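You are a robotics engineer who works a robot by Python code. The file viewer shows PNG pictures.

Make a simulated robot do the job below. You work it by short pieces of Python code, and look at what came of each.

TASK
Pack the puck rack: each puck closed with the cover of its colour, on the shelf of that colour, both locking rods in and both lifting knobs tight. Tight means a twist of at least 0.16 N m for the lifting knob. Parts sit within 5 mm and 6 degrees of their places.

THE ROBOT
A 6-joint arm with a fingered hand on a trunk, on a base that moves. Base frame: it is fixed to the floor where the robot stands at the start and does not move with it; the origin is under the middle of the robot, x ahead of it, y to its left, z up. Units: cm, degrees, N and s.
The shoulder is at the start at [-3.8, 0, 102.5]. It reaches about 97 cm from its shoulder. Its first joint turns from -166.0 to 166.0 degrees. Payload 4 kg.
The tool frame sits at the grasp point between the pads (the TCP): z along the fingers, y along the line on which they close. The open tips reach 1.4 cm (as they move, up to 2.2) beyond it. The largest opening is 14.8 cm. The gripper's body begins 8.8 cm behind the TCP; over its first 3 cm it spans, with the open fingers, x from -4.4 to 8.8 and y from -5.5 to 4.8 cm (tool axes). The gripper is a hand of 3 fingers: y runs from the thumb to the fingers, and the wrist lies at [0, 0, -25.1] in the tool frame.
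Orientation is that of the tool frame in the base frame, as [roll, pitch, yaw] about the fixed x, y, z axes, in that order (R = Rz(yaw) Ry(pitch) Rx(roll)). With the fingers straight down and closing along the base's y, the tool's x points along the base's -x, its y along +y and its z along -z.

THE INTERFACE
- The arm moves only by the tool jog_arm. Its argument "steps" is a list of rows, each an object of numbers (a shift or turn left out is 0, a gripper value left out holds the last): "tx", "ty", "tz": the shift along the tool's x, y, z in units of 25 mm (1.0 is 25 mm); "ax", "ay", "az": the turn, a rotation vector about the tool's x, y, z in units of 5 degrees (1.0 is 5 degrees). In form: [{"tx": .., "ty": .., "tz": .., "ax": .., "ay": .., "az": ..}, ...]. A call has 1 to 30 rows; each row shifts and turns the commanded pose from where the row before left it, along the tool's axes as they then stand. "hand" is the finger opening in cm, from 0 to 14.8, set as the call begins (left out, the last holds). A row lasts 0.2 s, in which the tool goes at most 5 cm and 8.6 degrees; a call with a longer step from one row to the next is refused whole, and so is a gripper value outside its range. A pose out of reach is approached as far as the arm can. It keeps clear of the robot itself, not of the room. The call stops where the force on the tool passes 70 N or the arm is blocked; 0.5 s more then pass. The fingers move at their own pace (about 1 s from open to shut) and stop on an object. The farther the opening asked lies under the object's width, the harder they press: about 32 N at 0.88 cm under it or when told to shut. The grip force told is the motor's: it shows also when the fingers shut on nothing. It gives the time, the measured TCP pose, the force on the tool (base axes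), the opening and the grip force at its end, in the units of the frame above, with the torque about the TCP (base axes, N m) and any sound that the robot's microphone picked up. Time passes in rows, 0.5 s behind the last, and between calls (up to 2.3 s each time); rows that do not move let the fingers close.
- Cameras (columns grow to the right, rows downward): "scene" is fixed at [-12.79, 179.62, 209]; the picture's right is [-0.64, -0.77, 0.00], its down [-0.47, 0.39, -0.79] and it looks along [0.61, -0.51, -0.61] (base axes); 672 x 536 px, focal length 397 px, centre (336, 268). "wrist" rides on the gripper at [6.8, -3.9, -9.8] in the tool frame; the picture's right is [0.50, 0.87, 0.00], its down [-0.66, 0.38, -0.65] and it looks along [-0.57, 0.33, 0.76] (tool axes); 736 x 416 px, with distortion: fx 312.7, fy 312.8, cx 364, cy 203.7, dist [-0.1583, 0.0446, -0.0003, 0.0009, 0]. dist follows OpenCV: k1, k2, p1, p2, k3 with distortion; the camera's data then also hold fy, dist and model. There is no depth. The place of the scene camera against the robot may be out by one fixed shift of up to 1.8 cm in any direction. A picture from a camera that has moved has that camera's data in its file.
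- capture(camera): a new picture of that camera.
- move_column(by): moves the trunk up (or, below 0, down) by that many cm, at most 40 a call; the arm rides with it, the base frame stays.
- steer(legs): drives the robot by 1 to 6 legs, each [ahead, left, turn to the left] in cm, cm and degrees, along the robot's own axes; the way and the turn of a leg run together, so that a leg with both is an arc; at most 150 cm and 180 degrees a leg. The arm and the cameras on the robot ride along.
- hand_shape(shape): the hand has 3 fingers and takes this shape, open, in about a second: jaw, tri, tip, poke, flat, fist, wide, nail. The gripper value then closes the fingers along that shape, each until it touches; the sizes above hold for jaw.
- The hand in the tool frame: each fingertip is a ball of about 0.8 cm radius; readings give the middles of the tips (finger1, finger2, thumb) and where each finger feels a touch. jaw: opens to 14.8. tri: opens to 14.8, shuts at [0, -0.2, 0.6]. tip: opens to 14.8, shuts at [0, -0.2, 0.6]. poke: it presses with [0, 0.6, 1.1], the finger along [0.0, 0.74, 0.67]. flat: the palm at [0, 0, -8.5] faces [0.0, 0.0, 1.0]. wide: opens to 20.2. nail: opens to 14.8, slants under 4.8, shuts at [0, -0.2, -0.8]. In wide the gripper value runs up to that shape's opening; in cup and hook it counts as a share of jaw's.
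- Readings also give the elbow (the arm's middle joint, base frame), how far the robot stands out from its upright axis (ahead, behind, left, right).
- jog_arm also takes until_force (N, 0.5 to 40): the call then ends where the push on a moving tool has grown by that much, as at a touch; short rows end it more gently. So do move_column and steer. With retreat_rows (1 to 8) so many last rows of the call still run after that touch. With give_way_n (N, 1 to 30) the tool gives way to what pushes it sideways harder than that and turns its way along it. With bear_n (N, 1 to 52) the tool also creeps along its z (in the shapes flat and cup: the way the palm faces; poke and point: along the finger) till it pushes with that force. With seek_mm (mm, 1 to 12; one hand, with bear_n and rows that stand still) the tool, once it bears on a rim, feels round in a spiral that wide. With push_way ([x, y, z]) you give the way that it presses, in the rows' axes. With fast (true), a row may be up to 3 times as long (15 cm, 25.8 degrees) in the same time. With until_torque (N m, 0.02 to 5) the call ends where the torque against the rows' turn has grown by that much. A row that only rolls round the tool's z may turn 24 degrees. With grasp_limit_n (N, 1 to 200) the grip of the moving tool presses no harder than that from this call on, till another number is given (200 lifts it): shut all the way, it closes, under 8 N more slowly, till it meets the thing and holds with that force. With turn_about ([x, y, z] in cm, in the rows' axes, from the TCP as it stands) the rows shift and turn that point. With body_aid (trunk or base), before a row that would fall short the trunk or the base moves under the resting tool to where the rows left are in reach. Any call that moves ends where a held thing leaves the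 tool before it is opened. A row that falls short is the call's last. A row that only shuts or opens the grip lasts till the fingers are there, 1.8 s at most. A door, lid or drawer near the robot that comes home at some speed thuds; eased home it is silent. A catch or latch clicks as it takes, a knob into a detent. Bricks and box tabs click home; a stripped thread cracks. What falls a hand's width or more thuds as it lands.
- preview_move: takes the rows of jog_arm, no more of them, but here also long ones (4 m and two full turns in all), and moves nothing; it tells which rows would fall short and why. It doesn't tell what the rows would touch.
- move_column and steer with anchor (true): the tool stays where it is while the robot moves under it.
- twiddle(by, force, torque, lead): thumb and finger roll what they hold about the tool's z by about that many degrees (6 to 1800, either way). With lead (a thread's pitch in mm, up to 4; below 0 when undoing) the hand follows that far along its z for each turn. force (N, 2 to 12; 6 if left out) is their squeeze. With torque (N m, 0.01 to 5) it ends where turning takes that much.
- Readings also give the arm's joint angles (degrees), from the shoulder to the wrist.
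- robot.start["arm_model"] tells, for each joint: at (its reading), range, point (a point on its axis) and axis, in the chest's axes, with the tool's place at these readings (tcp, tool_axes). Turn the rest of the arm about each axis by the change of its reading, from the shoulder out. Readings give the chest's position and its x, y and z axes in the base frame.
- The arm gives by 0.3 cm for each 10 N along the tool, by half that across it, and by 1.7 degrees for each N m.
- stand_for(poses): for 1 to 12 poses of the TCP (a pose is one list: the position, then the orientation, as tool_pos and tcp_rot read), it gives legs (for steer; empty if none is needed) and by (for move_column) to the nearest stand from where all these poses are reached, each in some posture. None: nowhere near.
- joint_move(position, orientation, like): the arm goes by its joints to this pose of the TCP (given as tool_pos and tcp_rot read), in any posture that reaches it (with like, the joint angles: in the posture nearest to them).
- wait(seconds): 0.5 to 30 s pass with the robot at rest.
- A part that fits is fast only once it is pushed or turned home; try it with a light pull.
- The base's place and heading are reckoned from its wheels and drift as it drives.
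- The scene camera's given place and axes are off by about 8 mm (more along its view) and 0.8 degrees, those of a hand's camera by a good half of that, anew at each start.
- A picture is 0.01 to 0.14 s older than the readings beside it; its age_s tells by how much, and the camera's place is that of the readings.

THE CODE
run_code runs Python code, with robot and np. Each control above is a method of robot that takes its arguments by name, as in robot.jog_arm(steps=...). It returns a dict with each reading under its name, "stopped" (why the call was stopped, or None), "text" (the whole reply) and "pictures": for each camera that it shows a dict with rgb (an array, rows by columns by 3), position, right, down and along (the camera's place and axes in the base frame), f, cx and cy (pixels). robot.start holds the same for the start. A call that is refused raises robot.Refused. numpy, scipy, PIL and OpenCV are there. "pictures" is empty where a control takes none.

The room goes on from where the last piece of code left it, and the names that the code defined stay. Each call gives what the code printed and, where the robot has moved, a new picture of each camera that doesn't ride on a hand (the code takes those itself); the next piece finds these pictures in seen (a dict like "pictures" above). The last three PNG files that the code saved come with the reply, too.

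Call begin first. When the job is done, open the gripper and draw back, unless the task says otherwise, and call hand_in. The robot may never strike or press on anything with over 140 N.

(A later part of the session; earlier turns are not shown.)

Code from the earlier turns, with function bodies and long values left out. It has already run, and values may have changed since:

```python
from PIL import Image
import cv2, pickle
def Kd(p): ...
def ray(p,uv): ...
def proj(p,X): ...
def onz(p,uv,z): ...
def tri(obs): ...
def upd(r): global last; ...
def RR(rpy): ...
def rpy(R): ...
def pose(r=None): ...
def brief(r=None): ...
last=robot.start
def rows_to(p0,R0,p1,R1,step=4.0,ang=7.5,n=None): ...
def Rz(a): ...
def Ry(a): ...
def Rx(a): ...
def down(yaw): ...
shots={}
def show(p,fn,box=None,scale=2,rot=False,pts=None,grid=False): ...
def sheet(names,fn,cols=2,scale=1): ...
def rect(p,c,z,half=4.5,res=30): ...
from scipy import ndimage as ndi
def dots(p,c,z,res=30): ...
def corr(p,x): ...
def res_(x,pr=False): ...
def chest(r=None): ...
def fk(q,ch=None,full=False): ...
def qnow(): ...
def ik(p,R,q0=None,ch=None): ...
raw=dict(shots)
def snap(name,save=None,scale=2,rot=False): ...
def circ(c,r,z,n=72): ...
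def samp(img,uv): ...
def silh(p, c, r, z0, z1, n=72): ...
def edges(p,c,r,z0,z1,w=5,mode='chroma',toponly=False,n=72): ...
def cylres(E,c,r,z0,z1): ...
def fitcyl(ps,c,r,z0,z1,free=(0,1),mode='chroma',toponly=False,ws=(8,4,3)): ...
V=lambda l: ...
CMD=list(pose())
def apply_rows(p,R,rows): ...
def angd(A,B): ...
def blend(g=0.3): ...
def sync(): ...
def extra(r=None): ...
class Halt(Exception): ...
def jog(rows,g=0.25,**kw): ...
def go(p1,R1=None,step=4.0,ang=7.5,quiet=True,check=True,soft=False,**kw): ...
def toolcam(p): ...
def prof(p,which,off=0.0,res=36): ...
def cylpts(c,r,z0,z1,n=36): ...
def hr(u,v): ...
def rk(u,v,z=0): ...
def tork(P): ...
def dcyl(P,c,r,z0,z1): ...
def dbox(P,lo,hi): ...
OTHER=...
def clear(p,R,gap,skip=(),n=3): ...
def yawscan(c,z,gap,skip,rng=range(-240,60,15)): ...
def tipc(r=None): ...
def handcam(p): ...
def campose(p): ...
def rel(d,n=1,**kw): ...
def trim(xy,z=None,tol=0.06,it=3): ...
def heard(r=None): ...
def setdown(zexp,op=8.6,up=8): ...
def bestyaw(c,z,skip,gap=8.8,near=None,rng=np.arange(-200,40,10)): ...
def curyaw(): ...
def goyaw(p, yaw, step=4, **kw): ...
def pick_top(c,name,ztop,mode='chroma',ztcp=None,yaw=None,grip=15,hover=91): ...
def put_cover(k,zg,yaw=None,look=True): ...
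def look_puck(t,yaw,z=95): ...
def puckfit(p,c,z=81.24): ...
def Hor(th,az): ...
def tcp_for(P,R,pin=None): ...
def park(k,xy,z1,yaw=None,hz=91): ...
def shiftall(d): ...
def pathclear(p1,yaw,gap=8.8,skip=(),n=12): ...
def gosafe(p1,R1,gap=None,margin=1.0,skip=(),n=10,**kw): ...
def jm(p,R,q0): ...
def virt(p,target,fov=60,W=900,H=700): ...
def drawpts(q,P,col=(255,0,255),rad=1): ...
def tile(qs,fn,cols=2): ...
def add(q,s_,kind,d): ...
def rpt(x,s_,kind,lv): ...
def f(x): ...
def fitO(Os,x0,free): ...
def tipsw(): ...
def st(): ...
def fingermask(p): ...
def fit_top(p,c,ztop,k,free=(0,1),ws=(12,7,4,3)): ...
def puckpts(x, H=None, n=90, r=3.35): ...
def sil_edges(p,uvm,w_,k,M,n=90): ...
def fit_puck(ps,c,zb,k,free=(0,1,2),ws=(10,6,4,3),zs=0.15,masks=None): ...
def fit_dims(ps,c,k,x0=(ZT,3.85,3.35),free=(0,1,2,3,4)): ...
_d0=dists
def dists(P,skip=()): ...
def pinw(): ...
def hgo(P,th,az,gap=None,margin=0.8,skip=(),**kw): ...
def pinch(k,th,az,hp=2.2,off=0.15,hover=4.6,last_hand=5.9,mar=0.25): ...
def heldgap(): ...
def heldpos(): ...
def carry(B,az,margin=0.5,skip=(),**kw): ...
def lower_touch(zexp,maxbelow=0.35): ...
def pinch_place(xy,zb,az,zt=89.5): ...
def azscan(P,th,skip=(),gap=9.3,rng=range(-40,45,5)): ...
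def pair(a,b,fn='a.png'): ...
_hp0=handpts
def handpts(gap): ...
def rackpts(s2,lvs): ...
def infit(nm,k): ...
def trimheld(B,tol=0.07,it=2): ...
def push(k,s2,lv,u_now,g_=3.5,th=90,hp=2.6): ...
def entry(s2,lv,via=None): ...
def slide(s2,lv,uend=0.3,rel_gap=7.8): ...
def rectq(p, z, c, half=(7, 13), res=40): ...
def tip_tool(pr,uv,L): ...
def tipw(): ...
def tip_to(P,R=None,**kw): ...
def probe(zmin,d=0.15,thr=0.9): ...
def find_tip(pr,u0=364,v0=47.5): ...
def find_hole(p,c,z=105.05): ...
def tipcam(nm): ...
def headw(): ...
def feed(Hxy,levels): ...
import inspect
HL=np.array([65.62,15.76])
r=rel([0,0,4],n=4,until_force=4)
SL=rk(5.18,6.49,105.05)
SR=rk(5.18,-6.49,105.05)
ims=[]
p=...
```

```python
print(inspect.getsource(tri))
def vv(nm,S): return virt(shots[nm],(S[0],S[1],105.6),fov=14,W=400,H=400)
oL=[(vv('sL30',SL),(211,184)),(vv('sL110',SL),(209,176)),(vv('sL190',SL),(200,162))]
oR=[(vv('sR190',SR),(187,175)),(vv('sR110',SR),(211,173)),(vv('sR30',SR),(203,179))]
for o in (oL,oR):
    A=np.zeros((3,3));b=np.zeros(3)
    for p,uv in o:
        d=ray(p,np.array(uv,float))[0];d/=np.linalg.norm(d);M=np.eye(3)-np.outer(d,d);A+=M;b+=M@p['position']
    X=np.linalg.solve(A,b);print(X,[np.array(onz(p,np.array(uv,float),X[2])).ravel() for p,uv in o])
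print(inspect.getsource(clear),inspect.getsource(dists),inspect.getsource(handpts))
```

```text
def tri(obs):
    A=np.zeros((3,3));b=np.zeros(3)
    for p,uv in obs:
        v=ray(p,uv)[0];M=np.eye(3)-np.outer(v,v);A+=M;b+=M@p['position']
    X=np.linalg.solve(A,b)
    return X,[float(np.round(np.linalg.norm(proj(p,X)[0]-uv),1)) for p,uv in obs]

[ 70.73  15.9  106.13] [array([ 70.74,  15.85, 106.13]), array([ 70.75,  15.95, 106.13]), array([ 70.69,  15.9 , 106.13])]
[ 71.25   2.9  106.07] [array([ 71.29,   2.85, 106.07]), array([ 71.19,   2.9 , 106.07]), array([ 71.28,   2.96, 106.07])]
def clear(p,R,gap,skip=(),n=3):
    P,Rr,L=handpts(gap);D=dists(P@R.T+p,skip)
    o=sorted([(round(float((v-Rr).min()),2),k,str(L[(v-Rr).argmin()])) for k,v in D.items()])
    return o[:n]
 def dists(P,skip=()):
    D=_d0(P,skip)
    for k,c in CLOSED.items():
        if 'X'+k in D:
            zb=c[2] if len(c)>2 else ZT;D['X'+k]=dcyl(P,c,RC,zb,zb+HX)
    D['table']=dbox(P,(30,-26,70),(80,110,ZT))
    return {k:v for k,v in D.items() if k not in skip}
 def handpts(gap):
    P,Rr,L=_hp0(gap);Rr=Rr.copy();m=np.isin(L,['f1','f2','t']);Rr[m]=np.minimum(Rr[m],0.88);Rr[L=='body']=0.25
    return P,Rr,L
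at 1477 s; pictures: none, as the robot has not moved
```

```python
STL=np.array([70.73,15.90]);STR=np.array([71.25,2.90])
for nm,k in (('knob1',(58.0,14.1)),('knob2',(69.3,-9.5))):
    print(nm)
    for y in range(-210,60,15):
        print(y,clear(np.array([k[0],k[1],82.8]),down(y),4.6,skip=(nm,'table'),n=2))
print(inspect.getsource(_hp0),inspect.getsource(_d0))
```

```text
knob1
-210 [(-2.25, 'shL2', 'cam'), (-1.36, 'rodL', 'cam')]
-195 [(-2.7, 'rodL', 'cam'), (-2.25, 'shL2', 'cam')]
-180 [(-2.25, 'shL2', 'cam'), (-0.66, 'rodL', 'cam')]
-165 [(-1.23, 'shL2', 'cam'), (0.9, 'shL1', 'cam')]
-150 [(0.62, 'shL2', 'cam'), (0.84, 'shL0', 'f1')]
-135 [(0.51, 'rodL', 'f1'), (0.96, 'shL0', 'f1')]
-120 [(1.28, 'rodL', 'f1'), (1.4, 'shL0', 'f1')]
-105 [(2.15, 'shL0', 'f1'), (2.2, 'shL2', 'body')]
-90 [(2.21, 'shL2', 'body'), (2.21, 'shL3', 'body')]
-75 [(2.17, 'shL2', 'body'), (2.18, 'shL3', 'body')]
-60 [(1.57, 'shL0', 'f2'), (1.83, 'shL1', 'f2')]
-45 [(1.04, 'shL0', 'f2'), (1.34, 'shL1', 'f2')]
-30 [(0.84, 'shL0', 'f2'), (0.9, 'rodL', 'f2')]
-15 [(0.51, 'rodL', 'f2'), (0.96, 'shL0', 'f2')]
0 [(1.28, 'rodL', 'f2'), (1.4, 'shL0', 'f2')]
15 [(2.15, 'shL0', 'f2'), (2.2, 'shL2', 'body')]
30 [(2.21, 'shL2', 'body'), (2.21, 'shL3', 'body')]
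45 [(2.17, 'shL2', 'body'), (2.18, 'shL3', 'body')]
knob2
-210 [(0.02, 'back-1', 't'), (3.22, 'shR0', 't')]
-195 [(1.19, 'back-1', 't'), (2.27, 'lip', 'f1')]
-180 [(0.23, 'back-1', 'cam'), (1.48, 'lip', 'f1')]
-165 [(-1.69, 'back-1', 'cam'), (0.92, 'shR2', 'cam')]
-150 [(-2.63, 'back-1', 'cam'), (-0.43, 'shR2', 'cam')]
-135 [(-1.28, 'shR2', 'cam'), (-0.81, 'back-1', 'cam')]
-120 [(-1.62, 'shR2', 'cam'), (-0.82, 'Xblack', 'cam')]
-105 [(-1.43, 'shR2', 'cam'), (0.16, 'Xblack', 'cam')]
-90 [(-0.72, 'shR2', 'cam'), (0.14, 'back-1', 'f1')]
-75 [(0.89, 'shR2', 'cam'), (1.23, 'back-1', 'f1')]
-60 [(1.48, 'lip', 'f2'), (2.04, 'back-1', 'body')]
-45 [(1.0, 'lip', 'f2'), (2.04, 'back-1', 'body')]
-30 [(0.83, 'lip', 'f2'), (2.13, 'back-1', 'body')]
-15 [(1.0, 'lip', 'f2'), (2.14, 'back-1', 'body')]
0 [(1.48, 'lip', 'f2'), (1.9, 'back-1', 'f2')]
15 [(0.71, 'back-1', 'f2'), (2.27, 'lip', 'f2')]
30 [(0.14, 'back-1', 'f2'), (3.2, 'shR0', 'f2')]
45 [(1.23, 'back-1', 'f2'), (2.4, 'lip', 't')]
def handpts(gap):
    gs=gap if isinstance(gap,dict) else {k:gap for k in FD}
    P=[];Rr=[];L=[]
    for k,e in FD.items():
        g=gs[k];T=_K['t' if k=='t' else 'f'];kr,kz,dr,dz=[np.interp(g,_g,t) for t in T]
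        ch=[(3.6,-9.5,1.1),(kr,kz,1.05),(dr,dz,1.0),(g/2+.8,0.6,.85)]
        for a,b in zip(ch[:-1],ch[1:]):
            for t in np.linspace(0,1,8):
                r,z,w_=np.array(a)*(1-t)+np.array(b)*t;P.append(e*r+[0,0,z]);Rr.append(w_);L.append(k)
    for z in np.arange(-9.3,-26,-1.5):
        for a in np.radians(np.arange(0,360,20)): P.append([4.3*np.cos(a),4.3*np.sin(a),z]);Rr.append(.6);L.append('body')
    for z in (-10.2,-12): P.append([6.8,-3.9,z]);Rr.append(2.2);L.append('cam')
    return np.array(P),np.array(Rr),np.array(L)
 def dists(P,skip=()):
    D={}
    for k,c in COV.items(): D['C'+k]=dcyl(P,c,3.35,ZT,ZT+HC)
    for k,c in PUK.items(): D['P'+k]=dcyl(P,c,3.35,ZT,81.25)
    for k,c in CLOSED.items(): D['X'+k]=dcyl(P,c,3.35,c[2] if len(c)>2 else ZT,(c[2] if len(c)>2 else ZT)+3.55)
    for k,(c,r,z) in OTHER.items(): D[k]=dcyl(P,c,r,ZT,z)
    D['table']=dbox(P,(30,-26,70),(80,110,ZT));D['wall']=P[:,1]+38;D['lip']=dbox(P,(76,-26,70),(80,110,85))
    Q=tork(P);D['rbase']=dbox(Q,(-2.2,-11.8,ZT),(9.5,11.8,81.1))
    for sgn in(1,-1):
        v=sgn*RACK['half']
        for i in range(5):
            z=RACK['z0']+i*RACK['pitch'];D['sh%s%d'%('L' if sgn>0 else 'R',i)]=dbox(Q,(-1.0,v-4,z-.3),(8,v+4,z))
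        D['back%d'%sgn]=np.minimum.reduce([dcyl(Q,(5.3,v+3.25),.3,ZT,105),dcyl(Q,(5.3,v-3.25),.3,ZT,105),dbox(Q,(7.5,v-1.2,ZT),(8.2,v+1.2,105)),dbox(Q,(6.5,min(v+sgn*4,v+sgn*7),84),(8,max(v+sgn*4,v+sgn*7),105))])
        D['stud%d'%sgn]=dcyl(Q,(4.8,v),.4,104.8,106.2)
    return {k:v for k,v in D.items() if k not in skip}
at 1477 s; pictures: none, as the robot has not moved
```

```python
gosafe((58,8,113),down(-60))
gosafe((52,14,110),down(-90),hand=7)
gosafe((54,14,92),down(-90))
upd(robot.wait(seconds=0.5));p1=snap('k1a')
gosafe((57,14.1,88),down(-90))
upd(robot.wait(seconds=0.5));p2=snap('k1b')
gosafe((50,14,86),down(-30))
upd(robot.wait(seconds=0.5));p3=snap('k1c')
ims=[virt(p,(58,14.1,81.6),fov=20,W=500,H=500)['rgb'] for p in (p1,p2,p3)]
Image.fromarray(np.hstack(ims)).save('a.png');show(p3,'b.png',scale=2)
```

```text
at 1486 s; pictures: scene, a.png, b.png
```

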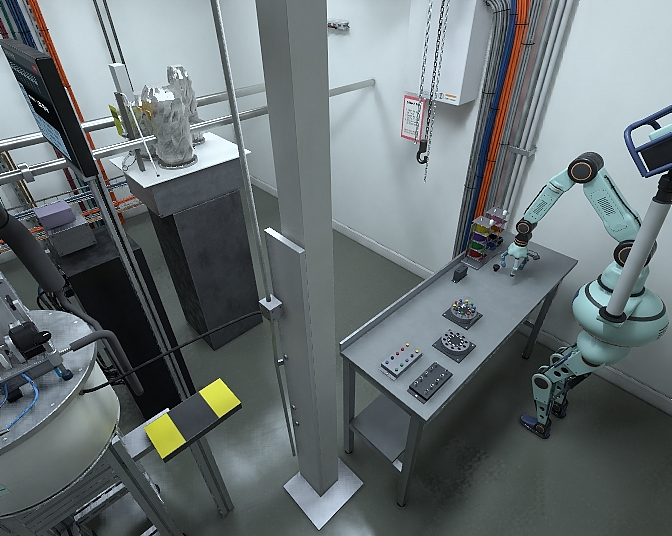

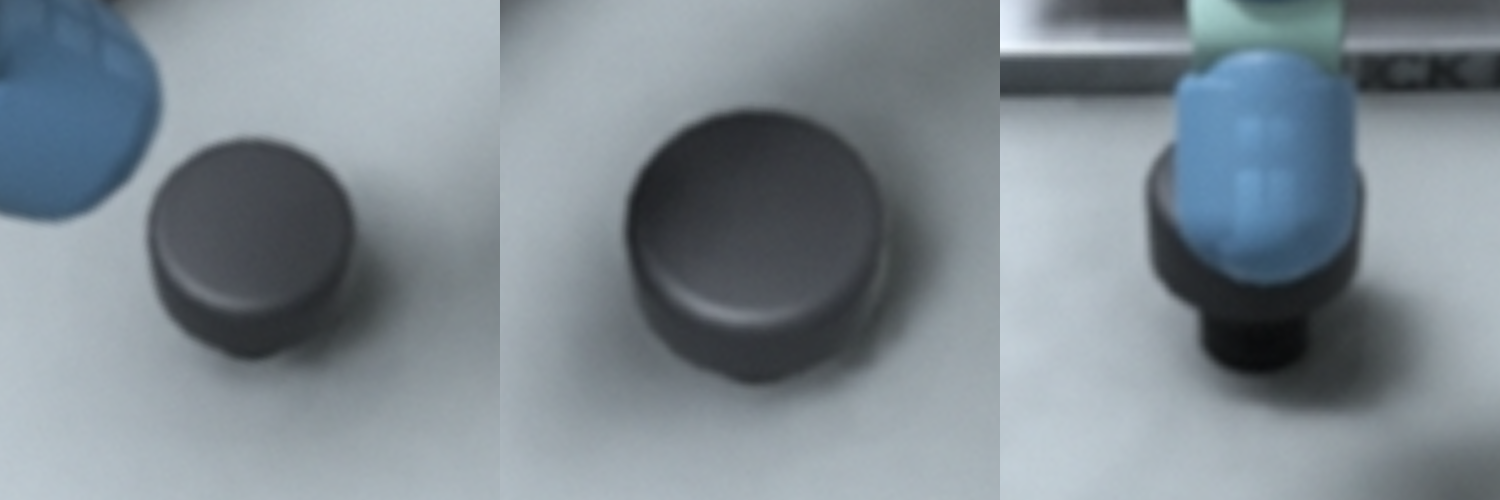

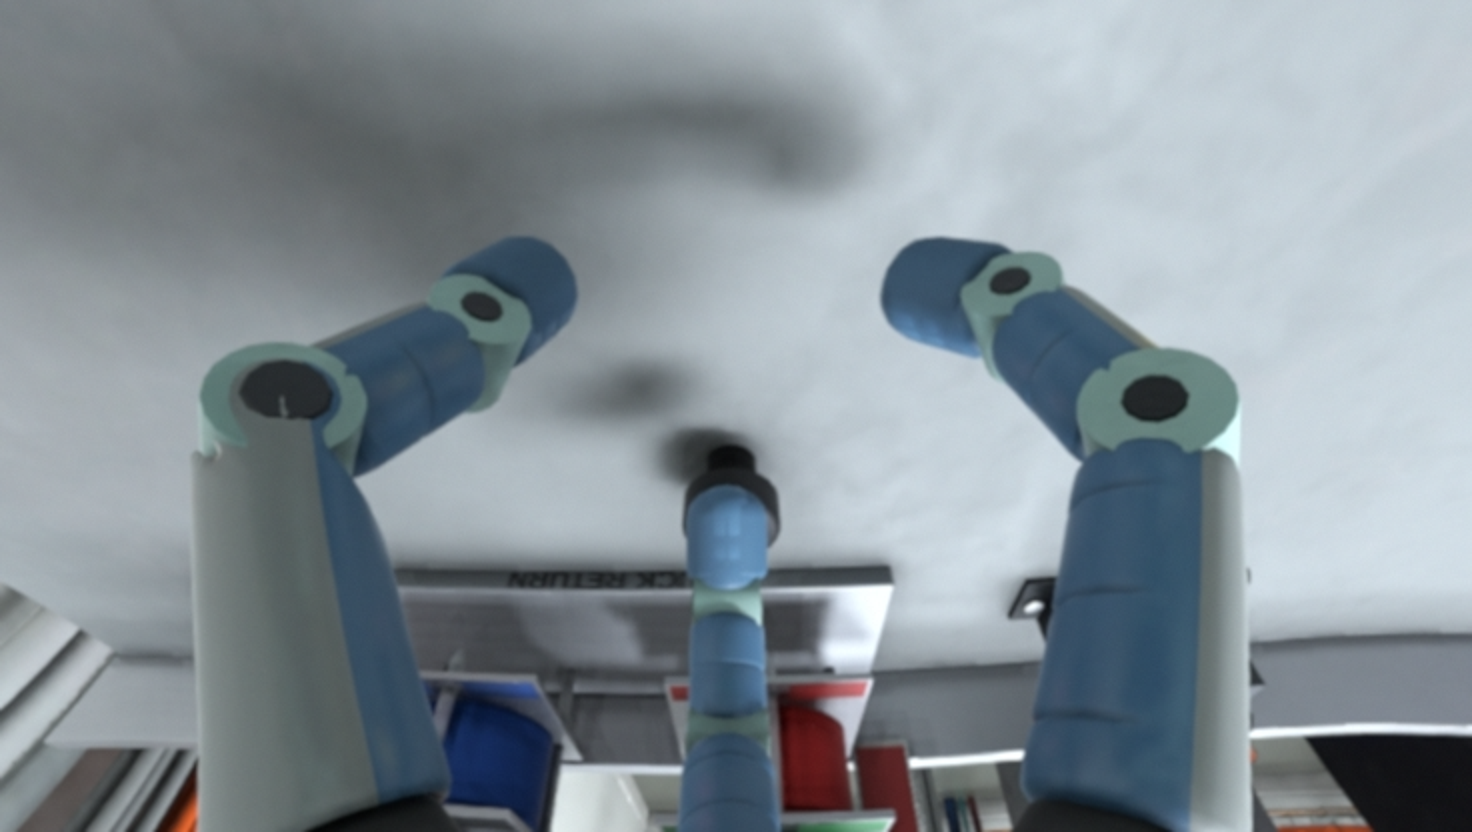

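```python
gosafe((47,9.5,84.5),down(-30))
upd(robot.wait(seconds=0.5));p4=snap('k1d')
v=virt(p4,(58,14.1,81.6),fov=16,W=600,H=600)
def circ(c,r,z,n=48):
    a=np.linspace(0,2*np.pi,n,endpoint=False);return np.c_[c[0]+r*np.cos(a),c[1]+r*np.sin(a),np.full(n,z)]
x,n,e=fitcyl([p1,p2,p4],(58,14.1),1.48,81.6,82.9,free=(0,1,2,3,4),mode='dark',ws=(4,3,2));print(x,n,e)
ims=[]
for p in (p1,p2,p4):
    v=virt(p,(58,14.1,81.6),fov=18,W=500,H=500);a=v['rgb'].copy()
    for C in (circ(x,x[2],x[3]),circ(x,x[2],x[4]),circ(x,0.8,80.1,24)):
        for q in proj(v,C): cv2.circle(a,(int(round(q[0])),int(round(q[1]))),1,(255,0,255),-1)
    ims.append(a)
Image.fromarray(np.hstack(ims)).save('a.png');show(p4,'b.png',scale=2,rot=True)
```

```text
[57.77 14.28  1.56 81.63 82.93] 134 0.21502335199838812
at 1487 s; pictures: scene, a.png, b.png
```

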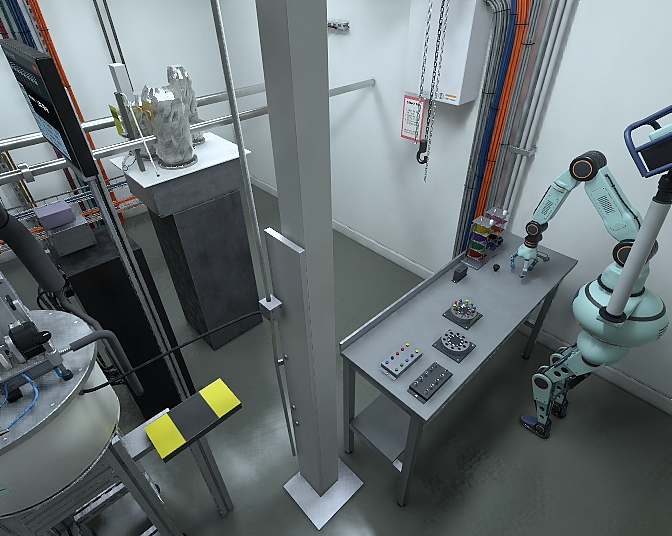

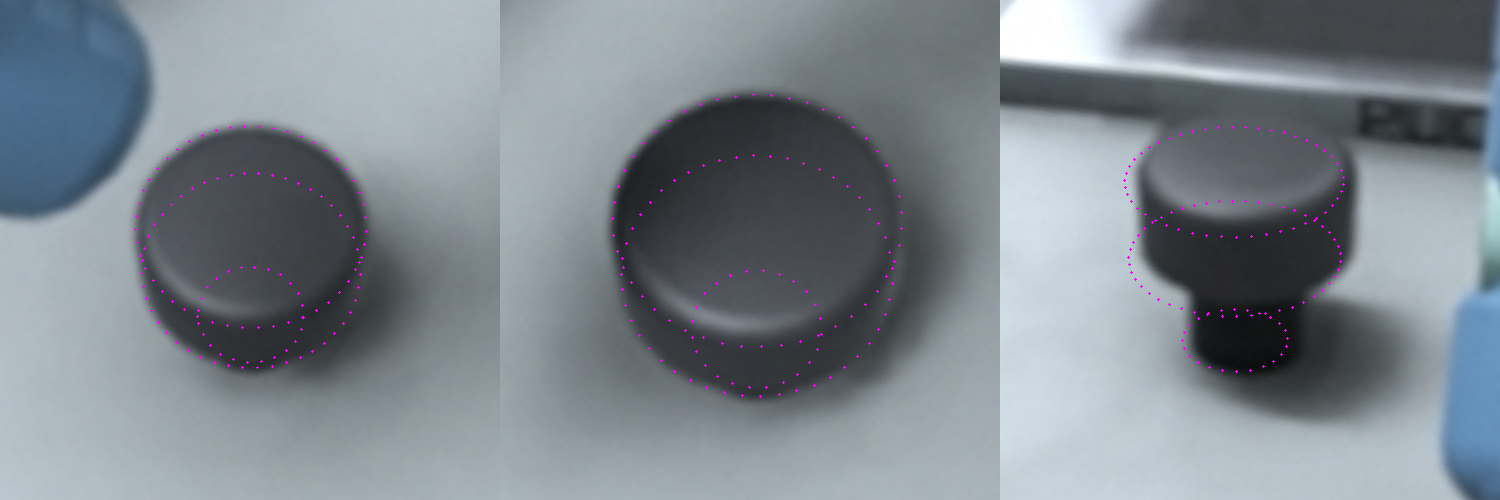

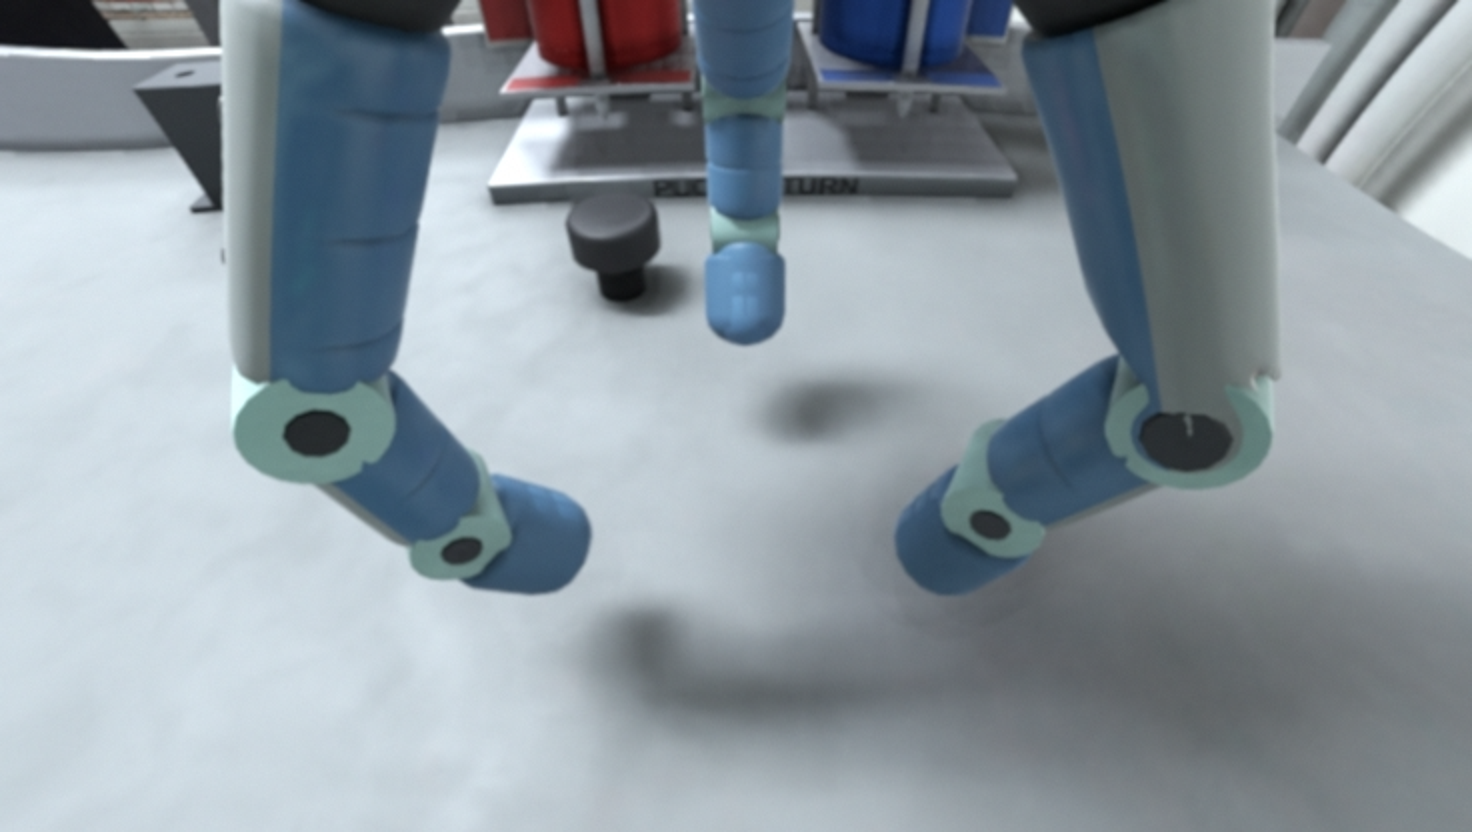

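```python
x,n,e=fitcyl([p1,p2,p4,p4],(57.9,14.15),1.53,81.75,83.1,free=(0,1,2,3,4),mode='dark',ws=(5,4,3));print(x,n,e)
def showknob(ps,x,fn='a.png'):
    ims=[]
    for p in ps:
        v=virt(p,(x[0],x[1],81.6),fov=20,W=500,H=500);a=v['rgb'].copy()
        for C in (circ(x,x[2],x[3]),circ(x,x[2],x[4]),circ(x,0.8,80.1,24)):
            for q in proj(v,C): cv2.circle(a,(int(round(q[0])),int(round(q[1]))),1,(255,0,255),-1)
        ims.append(a)
    Image.fromarray(np.hstack(ims)).save(fn)
showknob((p1,p2,p4),x)
# manual silhouette check in the low view
v=virt(p4,(58,14.1,81.6),fov=18,W=500,H=500);show(v,'b.png',scale=2,grid=25)
```

```text
[57.78 14.28  1.58 81.74 82.86] 180 0.2668858629763753
at 1487 s; pictures: a.png, b.png
```

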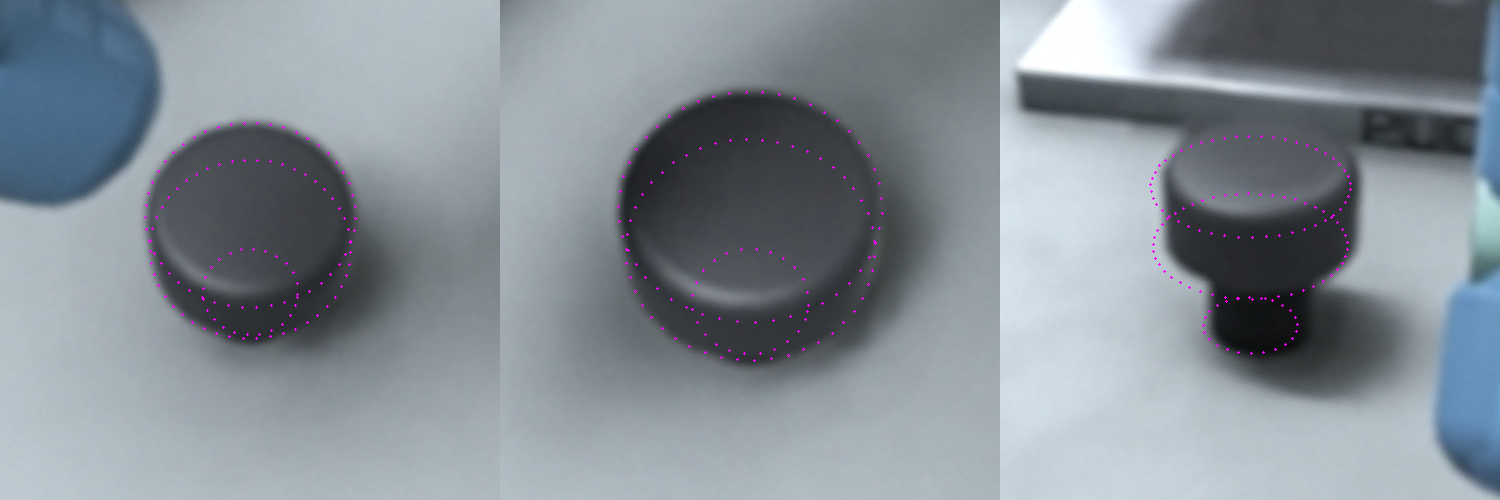

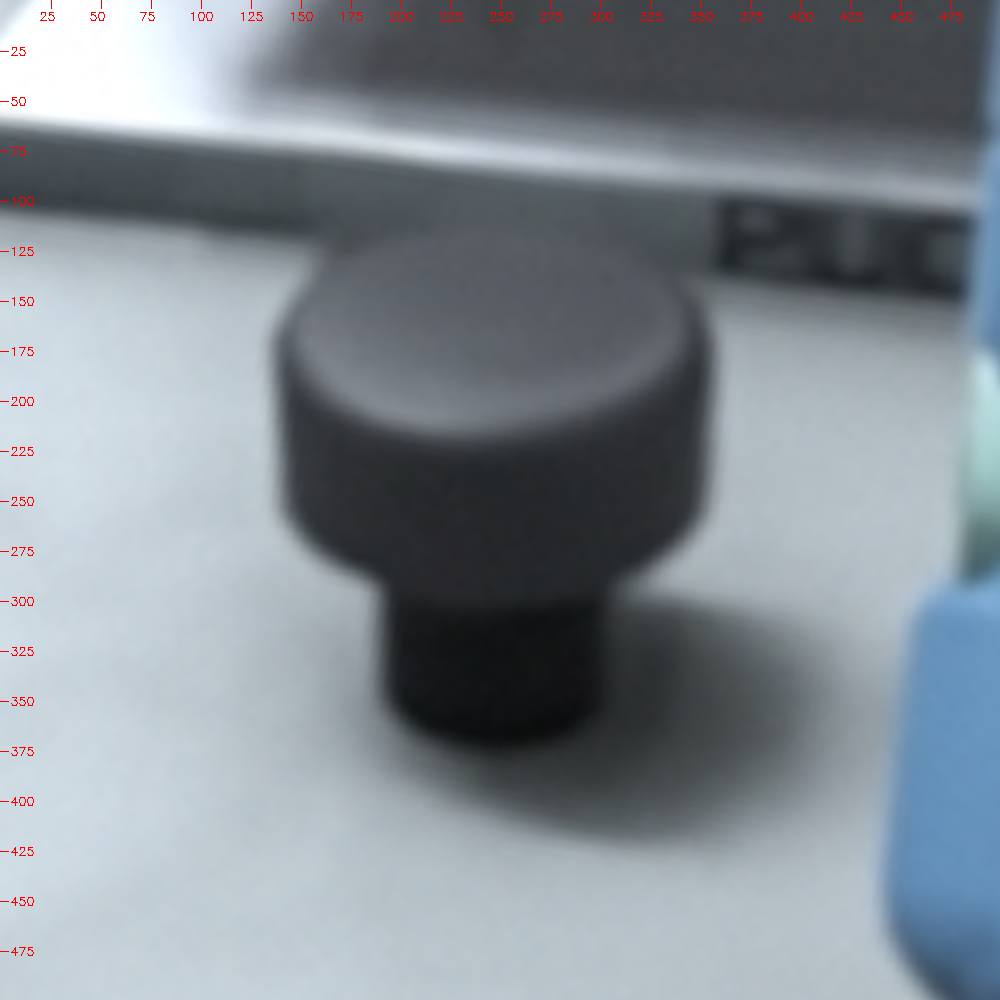

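```python
gosafe((48,12,91),down(-60))
r=upd(robot.hand_shape(shape='tip'));sync();print(r['text'])
for h in (5,3.2):
    r=jog([{},{},{}],hand=h);print(h,r['finger_gap'],r['fingertips'])
p=snap('tipshape');show(p,'a.png',scale=1)
```

```text
t: 1489.0
tool_pos: [48.1, 12.07, 90.99]
tcp_rot: [-179.9, 0.1, 120.1]
wrist_force: [-0.3, 0.2, 0.2]
torque: [0.02, -0.02, -0.02]
finger_gap: 13.89
grip_force: 0.1
shape: tip
fingertips: [[6.92, 4.0, 0.53], [-6.99, 3.99, 0.45], [-0.02, -8.08, 0.63]]
joint angles: [-2.6, 27.4, 0.0, 126.2, -0.5, 22.3, -27.9]
elbow: [31.29, 11.29, 146.24]
trunk travel left (down, up): [-31.4, 0.3]
robot x, y, heading: [9.23, 10.99, -0.9]
stands out: [46.9, 26.0, 34.3, 26.0]
chest position: [5.73, 10.93, 116.89]
chest axes: [[0.9973, -0.0156, -0.0723], [0.0157, 0.9999, 0.0], [0.0723, -0.0011, 0.9974]]
5 4.92 [[2.88, 1.64, 0.55], [-2.83, 1.64, 0.62], [-0.02, -3.3, 0.55]]
3.2 3.06 [[2.0, 1.12, 0.6], [-1.92, 1.15, 0.6], [-0.02, -2.36, 0.6]]
at 1493 s; pictures: scene, a.png
```

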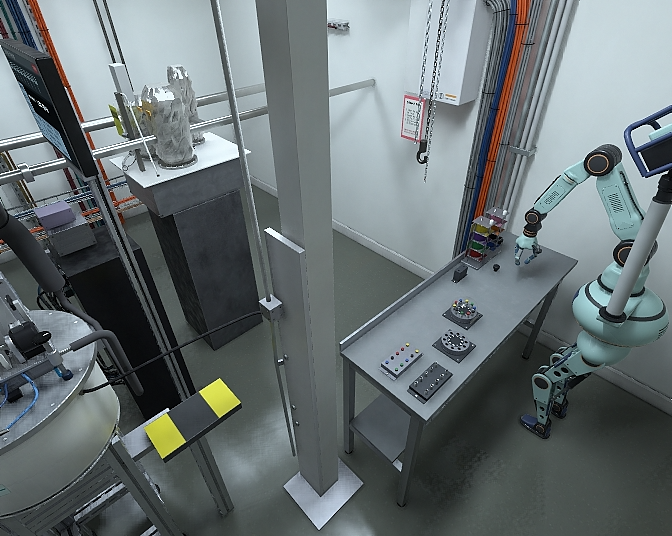

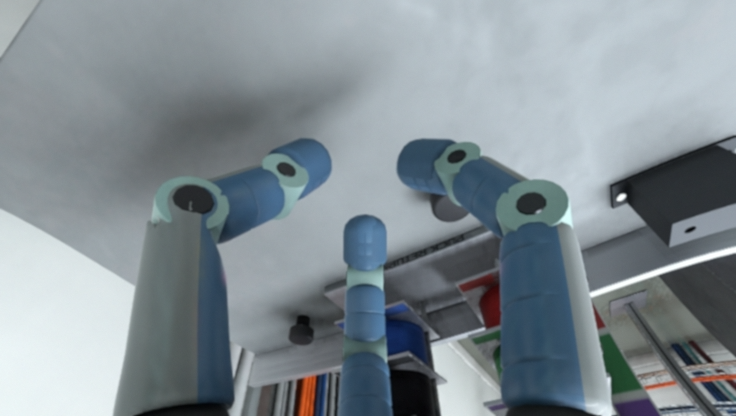

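```python
K=np.array([57.87,14.15])
gosafe((K[0],K[1],86.5),down(-90),hand=5.2,gap=5.2,skip=('knob1',))
trim(K,86.5)
upd(robot.wait(seconds=0.5));pa=snap('k1e')
xa,n,e=fitcyl([pa],K,1.57,81.8,83.05,free=(0,1),mode='dark',ws=(5,4,3));print(xa,n,e)
K=(K+xa[:2])/2
r=go((K[0],K[1],82.9),down(-90),step=0.8,until_force=2.5);trim(K,82.9)
upd(robot.wait(seconds=0.5));pb=snap('k1f')
xb,n,e=fitcyl([pb],K,1.57,81.8,83.05,free=(0,1),mode='dark',ws=(5,4,3));print(xb,n,e)
showknob((pa,pb),xb);show(pb,'b.png',scale=2);brief();print(tipsw().mean(0))
```

```text
[57.78 14.23  1.57 81.8  83.05] 57 0.28954234088460756
[57.49 14.27  1.57 81.8  83.05] 42 0.6063951906917624
t 1500.1 pos [57.8, 14.43, 82.94] rot [180.0, -0.1, 90.1] F [0.3, -0.3, 0.2] T [-0.02, -0.03, 0.03] gap 5.09 grip 0.0 stop None
[57.79 14.44 82.34]
at 1500 s; pictures: scene, a.png, b.png
```

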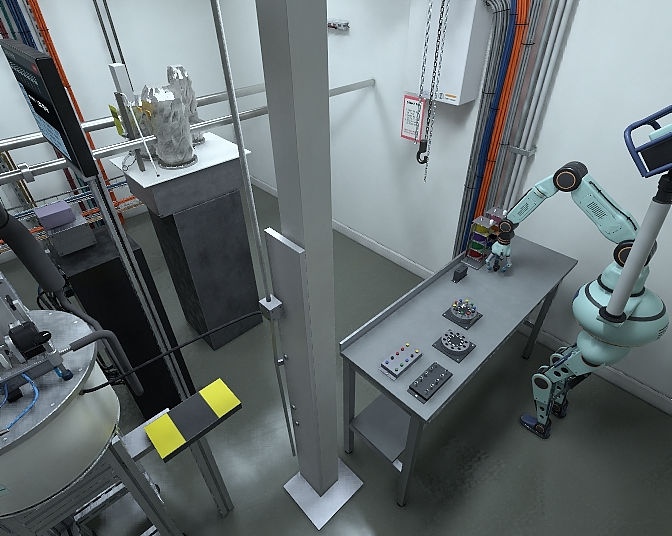

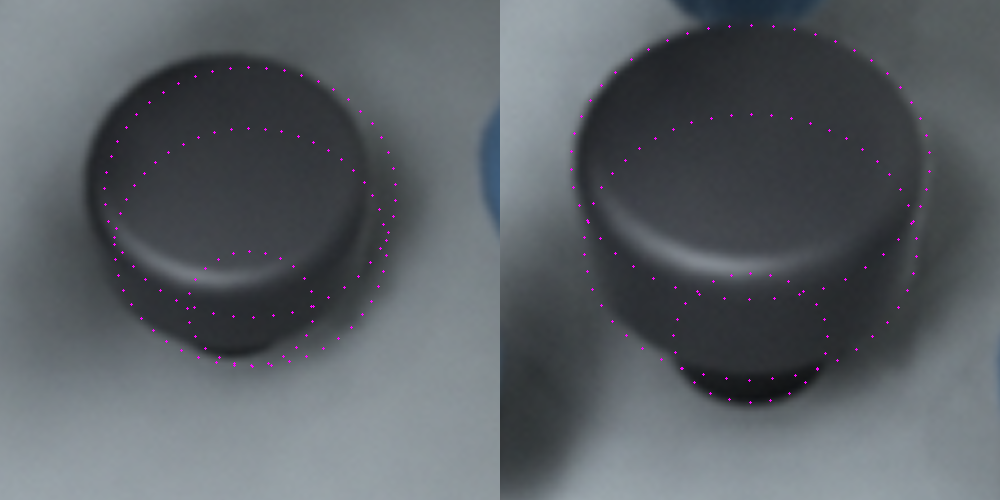

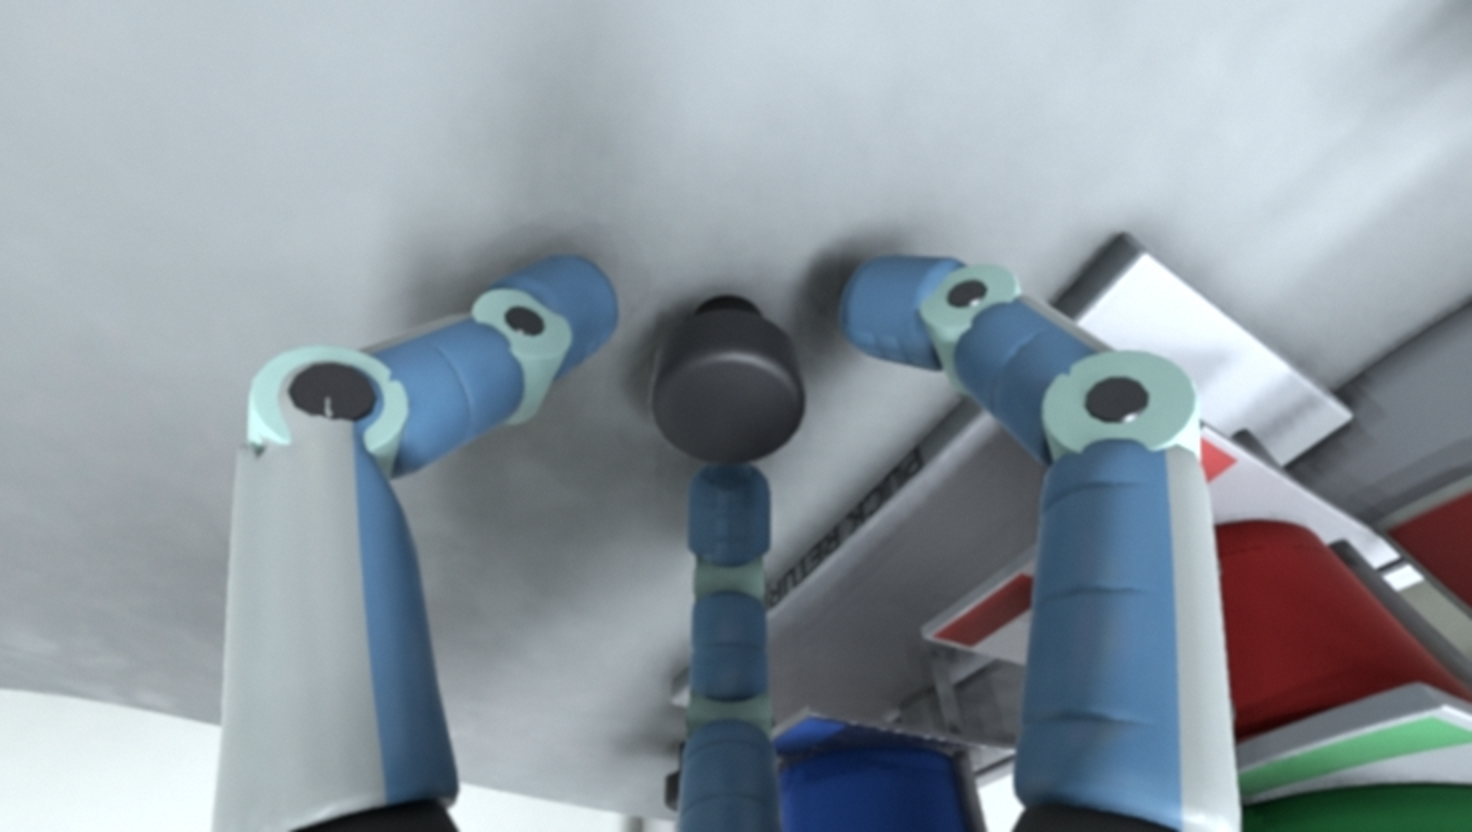

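```python
for nm,x_ in (('k1e',xa),('k1f',xb)):
    t_,R_=campose(raw[nm]);print(nm,t_,raw[nm]['tcp'][0],R_.T@(np.array([x_[0],x_[1],82.45])-t_))
# knob fit in the tool frame, with a pseudo-world whose z is up
def toolworld(pr,tcpz):
    q=toolcam(pr);F=np.diag([1,-1,-1.]);o=dict(q)
    o['position']=F@q['position']+[0,0,tcpz]
    for k in('right','down','along'): o[k]=F@q[k]
    return o
for nm,z in (('k1e',86.5),('k1f',82.92)):
    o=toolworld(raw[nm],z);x_,n,e=fitcyl([o],(0,0),1.57,81.8,83.05,free=(0,1),mode='dark',ws=(8,5,3));print(nm,x_,n,e)
o=toolworld(raw['k1f'],82.92);showknob((o,),x_)
```

```text
k1e [57.8  14.15 86.52] [57.84 14.24 86.51] [ 0.08 -0.02  4.07]
k1f [57.53 14.24 82.85] [57.8  14.43 82.94] [ 0.03 -0.05  0.4 ]
k1e [ 0.09  0.03  1.57 81.8  83.05] 57 0.30541832042405126
k1f [-0.04  0.01  1.57 81.8  83.05] 41 0.4714605387541028
at 1500 s; pictures: a.png
```

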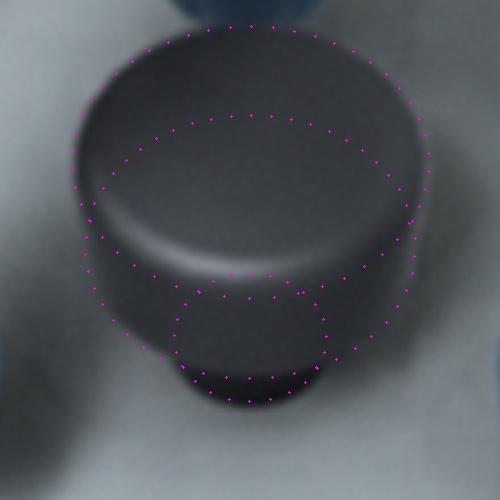

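```python
for h in (4.2,3.7,3.3,2.9,2.4):
    r=jog([{},{},{}],hand=h,grasp_limit_n=14,g=0)
    print(h,r['finger_gap'],r.get('grip_force'),r['fingertips'],r.get('touch'),r['mean force'])
pc=snap('k1g')
r=rel([0,0,2.4],n=3,g=0);brief()
pd=snap('k1h');show(pd,'b.png',scale=2)
o=toolworld(raw['k1h'],82.92);x_,n,e=fitcyl([o],(0,0),1.57,81.8,83.05,free=(0,1),mode='dark',ws=(5,3));print(x_,n,e)
showknob((toolworld(raw['k1g'],82.92),o),x_)
```

```text
4.2 4.17 0.1 [[2.57, 1.36, 0.62], [-2.49, 1.4, 0.67], [0.06, -2.87, 0.58]] None [-0.1, -0.19, -0.14]
3.7 3.49 0.2 [[2.28, 1.37, 0.54], [-2.28, 1.26, 0.59], [-0.05, -2.55, 0.59]] None [0.13, 0.11, 0.24]
3.3 3.11 0.0 [[2.08, 1.19, 0.62], [-2.17, 1.21, 0.6], [-0.04, -2.45, 0.57]] None [-0.18, 0.0, 0.13]
2.9 2.83 0.1 [[1.89, 1.22, 0.65], [-1.97, 1.07, 0.59], [-0.02, -2.36, 0.77]] [None, [-1.39, 0.72, 0.67], [-0.1, -1.65, 0.7]] [-0.13, 0.14, -0.07]
2.4 2.79 14.0 [[1.76, 1.13, 0.54], [-1.88, 1.2, 0.5], [-0.02, -1.98, 0.52]] [[1.31, 0.85, 0.5], [-1.4, 0.77, 0.58], [0.07, -1.53, 0.58]] [-0.35, -0.09, 0.38]
t 1506.2 pos [57.85, 14.12, 85.33] rot [180.0, -0.1, 90.1] F [-0.2, 0.3, -1.1] T [0.02, -0.03, 0.0] gap 2.8 grip 13.9 stop None
[-0.06 -0.09  1.57 81.8  83.05] 41 0.3810088030056773
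at 1506 s; pictures: scene, b.png, a.png
```

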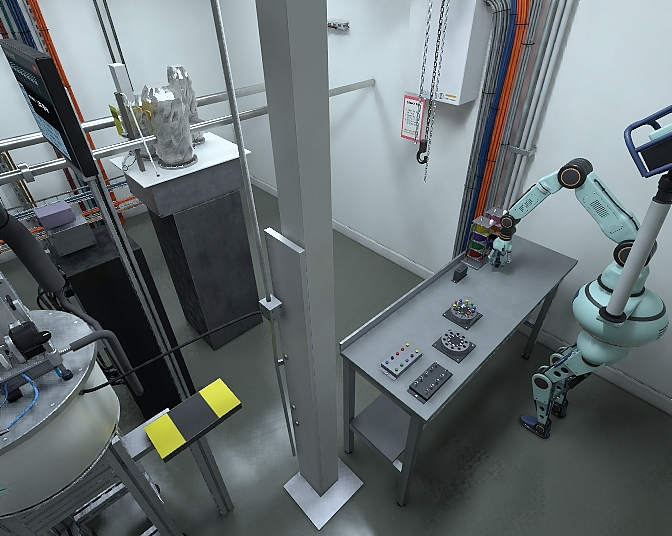

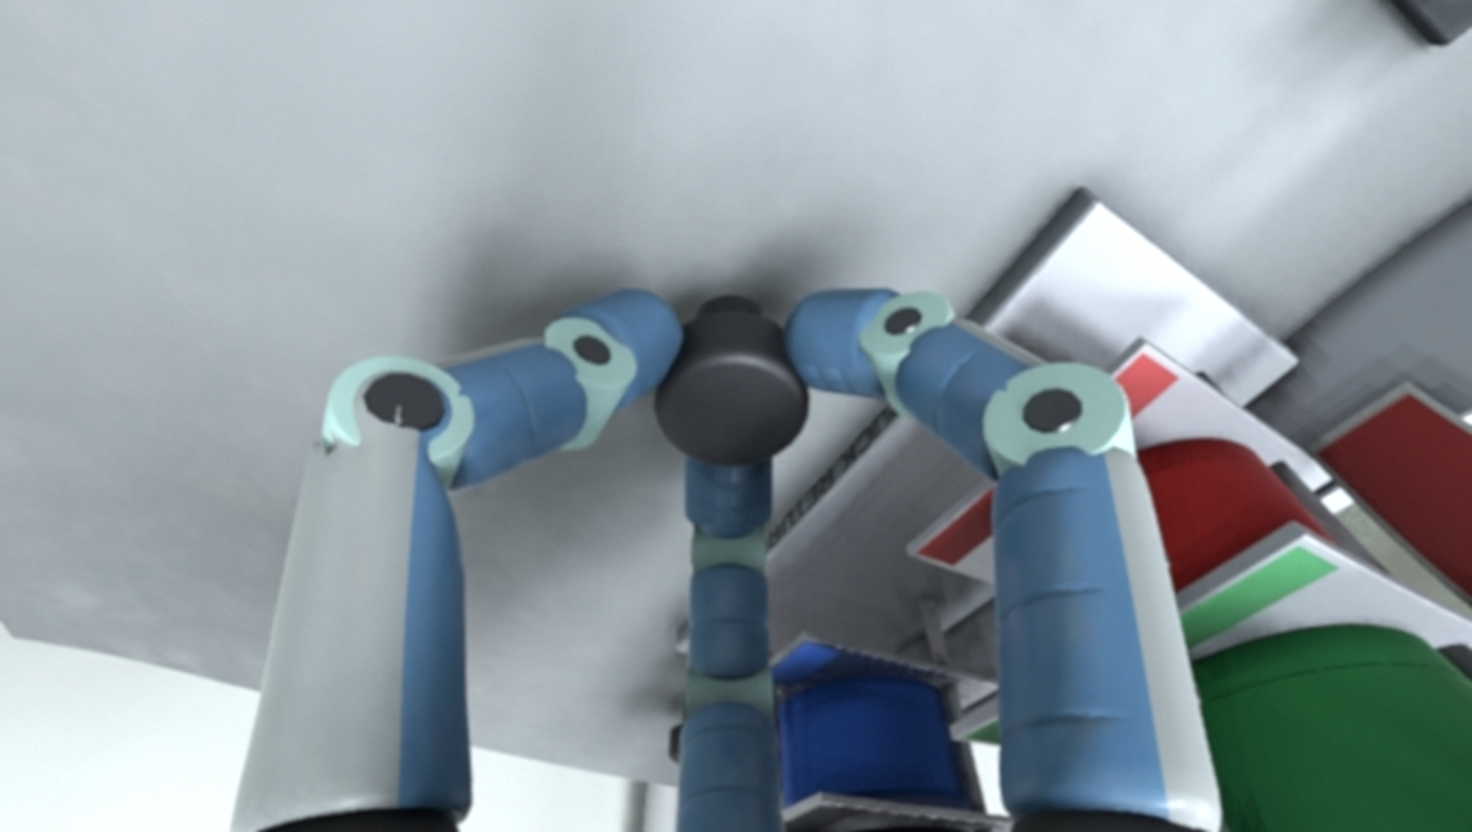

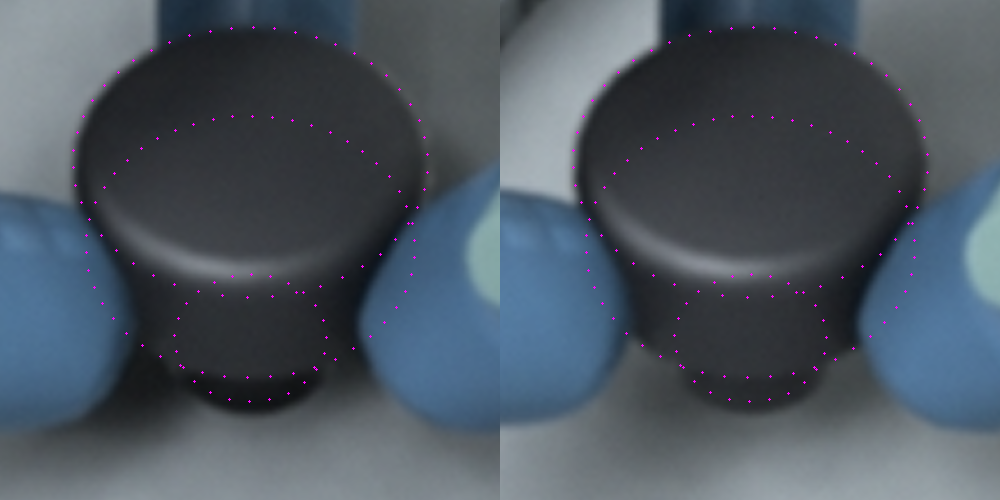

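```python
def kview(nm,fov=20,W=700):
    return virt(toolworld(raw[nm],82.92),(0,0,81.8),fov=fov,W=W,H=W)
ims=[]
for nm in ('k1f','k1g','k1h'):
    v=kview(nm,W=500);a=np.clip((v['rgb'].astype(float)/255)**0.6*300,0,255).astype(np.uint8)
    for y in range(0,500,50): cv2.line(a,(0,y),(12,y),(255,0,0),1);cv2.putText(a,str(y),(14,y+4),0,0.4,(255,0,0),1)
    cv2.line(a,(250,0),(250,499),(0,255,0),1)
    ims.append(a)
    g=v['rgb'].astype(float).mean(2)
    col=ndi.gaussian_filter1d(g[:,235:265].mean(1),2)
    d=np.gradient(col)
    print(nm,'top',np.argmin(d[:80]),'highlight',200+np.argmax(col[200:300]),'stem bottom',370+np.argmax(d[370:440]))
    for row in (130,385):
        rr=np.gradient(ndi.gaussian_filter1d(g[row-3:row+4].mean(0),2));lo,hi=(40,460) if row<200 else (160,340)
        l=lo+np.argmin(rr[lo:250]);r_=250+np.argmax(rr[250:hi]);print('  row',row,l,r_,(l+r_)/2,r_-l)
Image.fromarray(np.hstack(ims)).save('a.png')
```

```text
k1f top 38 highlight 279 stem bottom 418
  row 130 86 417 251.5 331
  row 385 183 321 252.0 138
k1g top 32 highlight 274 stem bottom 418
  row 130 77 411 244.0 334
  row 385 181 317 249.0 136
k1h top 30 highlight 273 stem bottom 418
  row 130 77 411 244.0 334
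  row 385 178 317 247.5 139
at 1506 s; pictures: a.png
```

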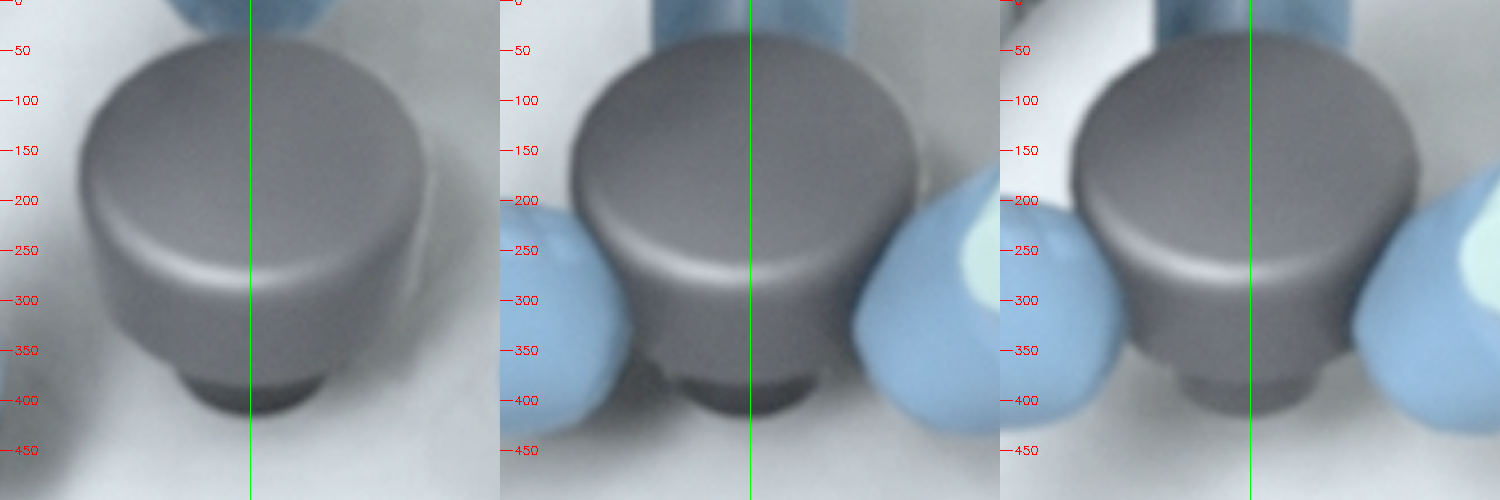

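```python
print([ (j['range']) for j in robot.start['arm_model']['joints']] if 'joints' in robot.start['arm_model'] else robot.start['arm_model'])
OTHER.pop('knob1',None)
gosafe((54,14,92),down(-90))
gosafe((54,14,113),down(-60))
gosafe((STL[0],STL[1],113),down(-20),step=3)
gosafe((STL[0],STL[1],111.0),down(45),step=1.5)
trim(STL,111.0)
upd(robot.wait(seconds=0.6));p=snap('L0');show(p,'b.png',scale=2);brief();print(last['joint angles'])
def sview(nm,tz,fov=16,W=600):
    o=toolworld(raw[nm],tz);v=virt(o,(0,0,106.1),fov=fov,W=W,H=W);a=v['rgb'].copy()
    for C,col in ((circ((0,0),0.39,106.1,16),(255,0,255)),(circ((0,0),0.39,105.05,16),(0,160,255))):
        for q in proj(v,C): cv2.circle(a,(int(round(q[0])),int(round(q[1]))),1,col,-1)
    return v,a
v,a=sview('L0',111.0);Image.fromarray(a).save('a.png')
```

```text
{'at': [28.3, -10.36, 0.0, 91.75, 5.1, 89.07, -117.96], 'range': [[-164.0, 164.0], [-84.0, 118.0], [0.0, 0.0], [2.0, 147.0], [-164.0, 164.0], [-115.0, 115.0], [-172.0, 172.0]], 'point': [[3.0, 0.0, -16.75], [3.0, 0.0, 0.0], [1.22, 0.96, 11.05], [0.36, 1.42, 37.51], [9.49, -3.5, 42.93], [29.95, -14.51, 46.45], [31.26, -14.51, 39.57]], 'axis': [[0.0, 0.0, -1.0], [0.4741, 0.8805, 0.0], [0.0, 0.0, 0.0], [0.4741, 0.8805, 0.0], [0.8705, -0.4688, 0.1498], [0.4605, 0.8833, 0.0879], [0.1875, 0.0, -0.9823]], 'slides': [False, False, False, False, False, False, False], 'tcp': [34.65, -14.51, 21.82], 'tool_axes': [[-0.9823, -0.0001, -0.1875], [-0.0001, 1.0, -0.0001], [0.1875, 0.0, -0.9823]]}
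t 1514.9 pos [70.7, 15.87, 110.97] rot [179.9, -0.1, -135.2] F [0.3, 0.0, 0.2] T [0.04, -0.02, 0.02] gap 2.73 grip 12.4 stop None
[-5.7, 38.0, 0.0, 63.7, -0.4, 74.3, -129.9]
at 1515 s; pictures: scene, b.png, a.png
```

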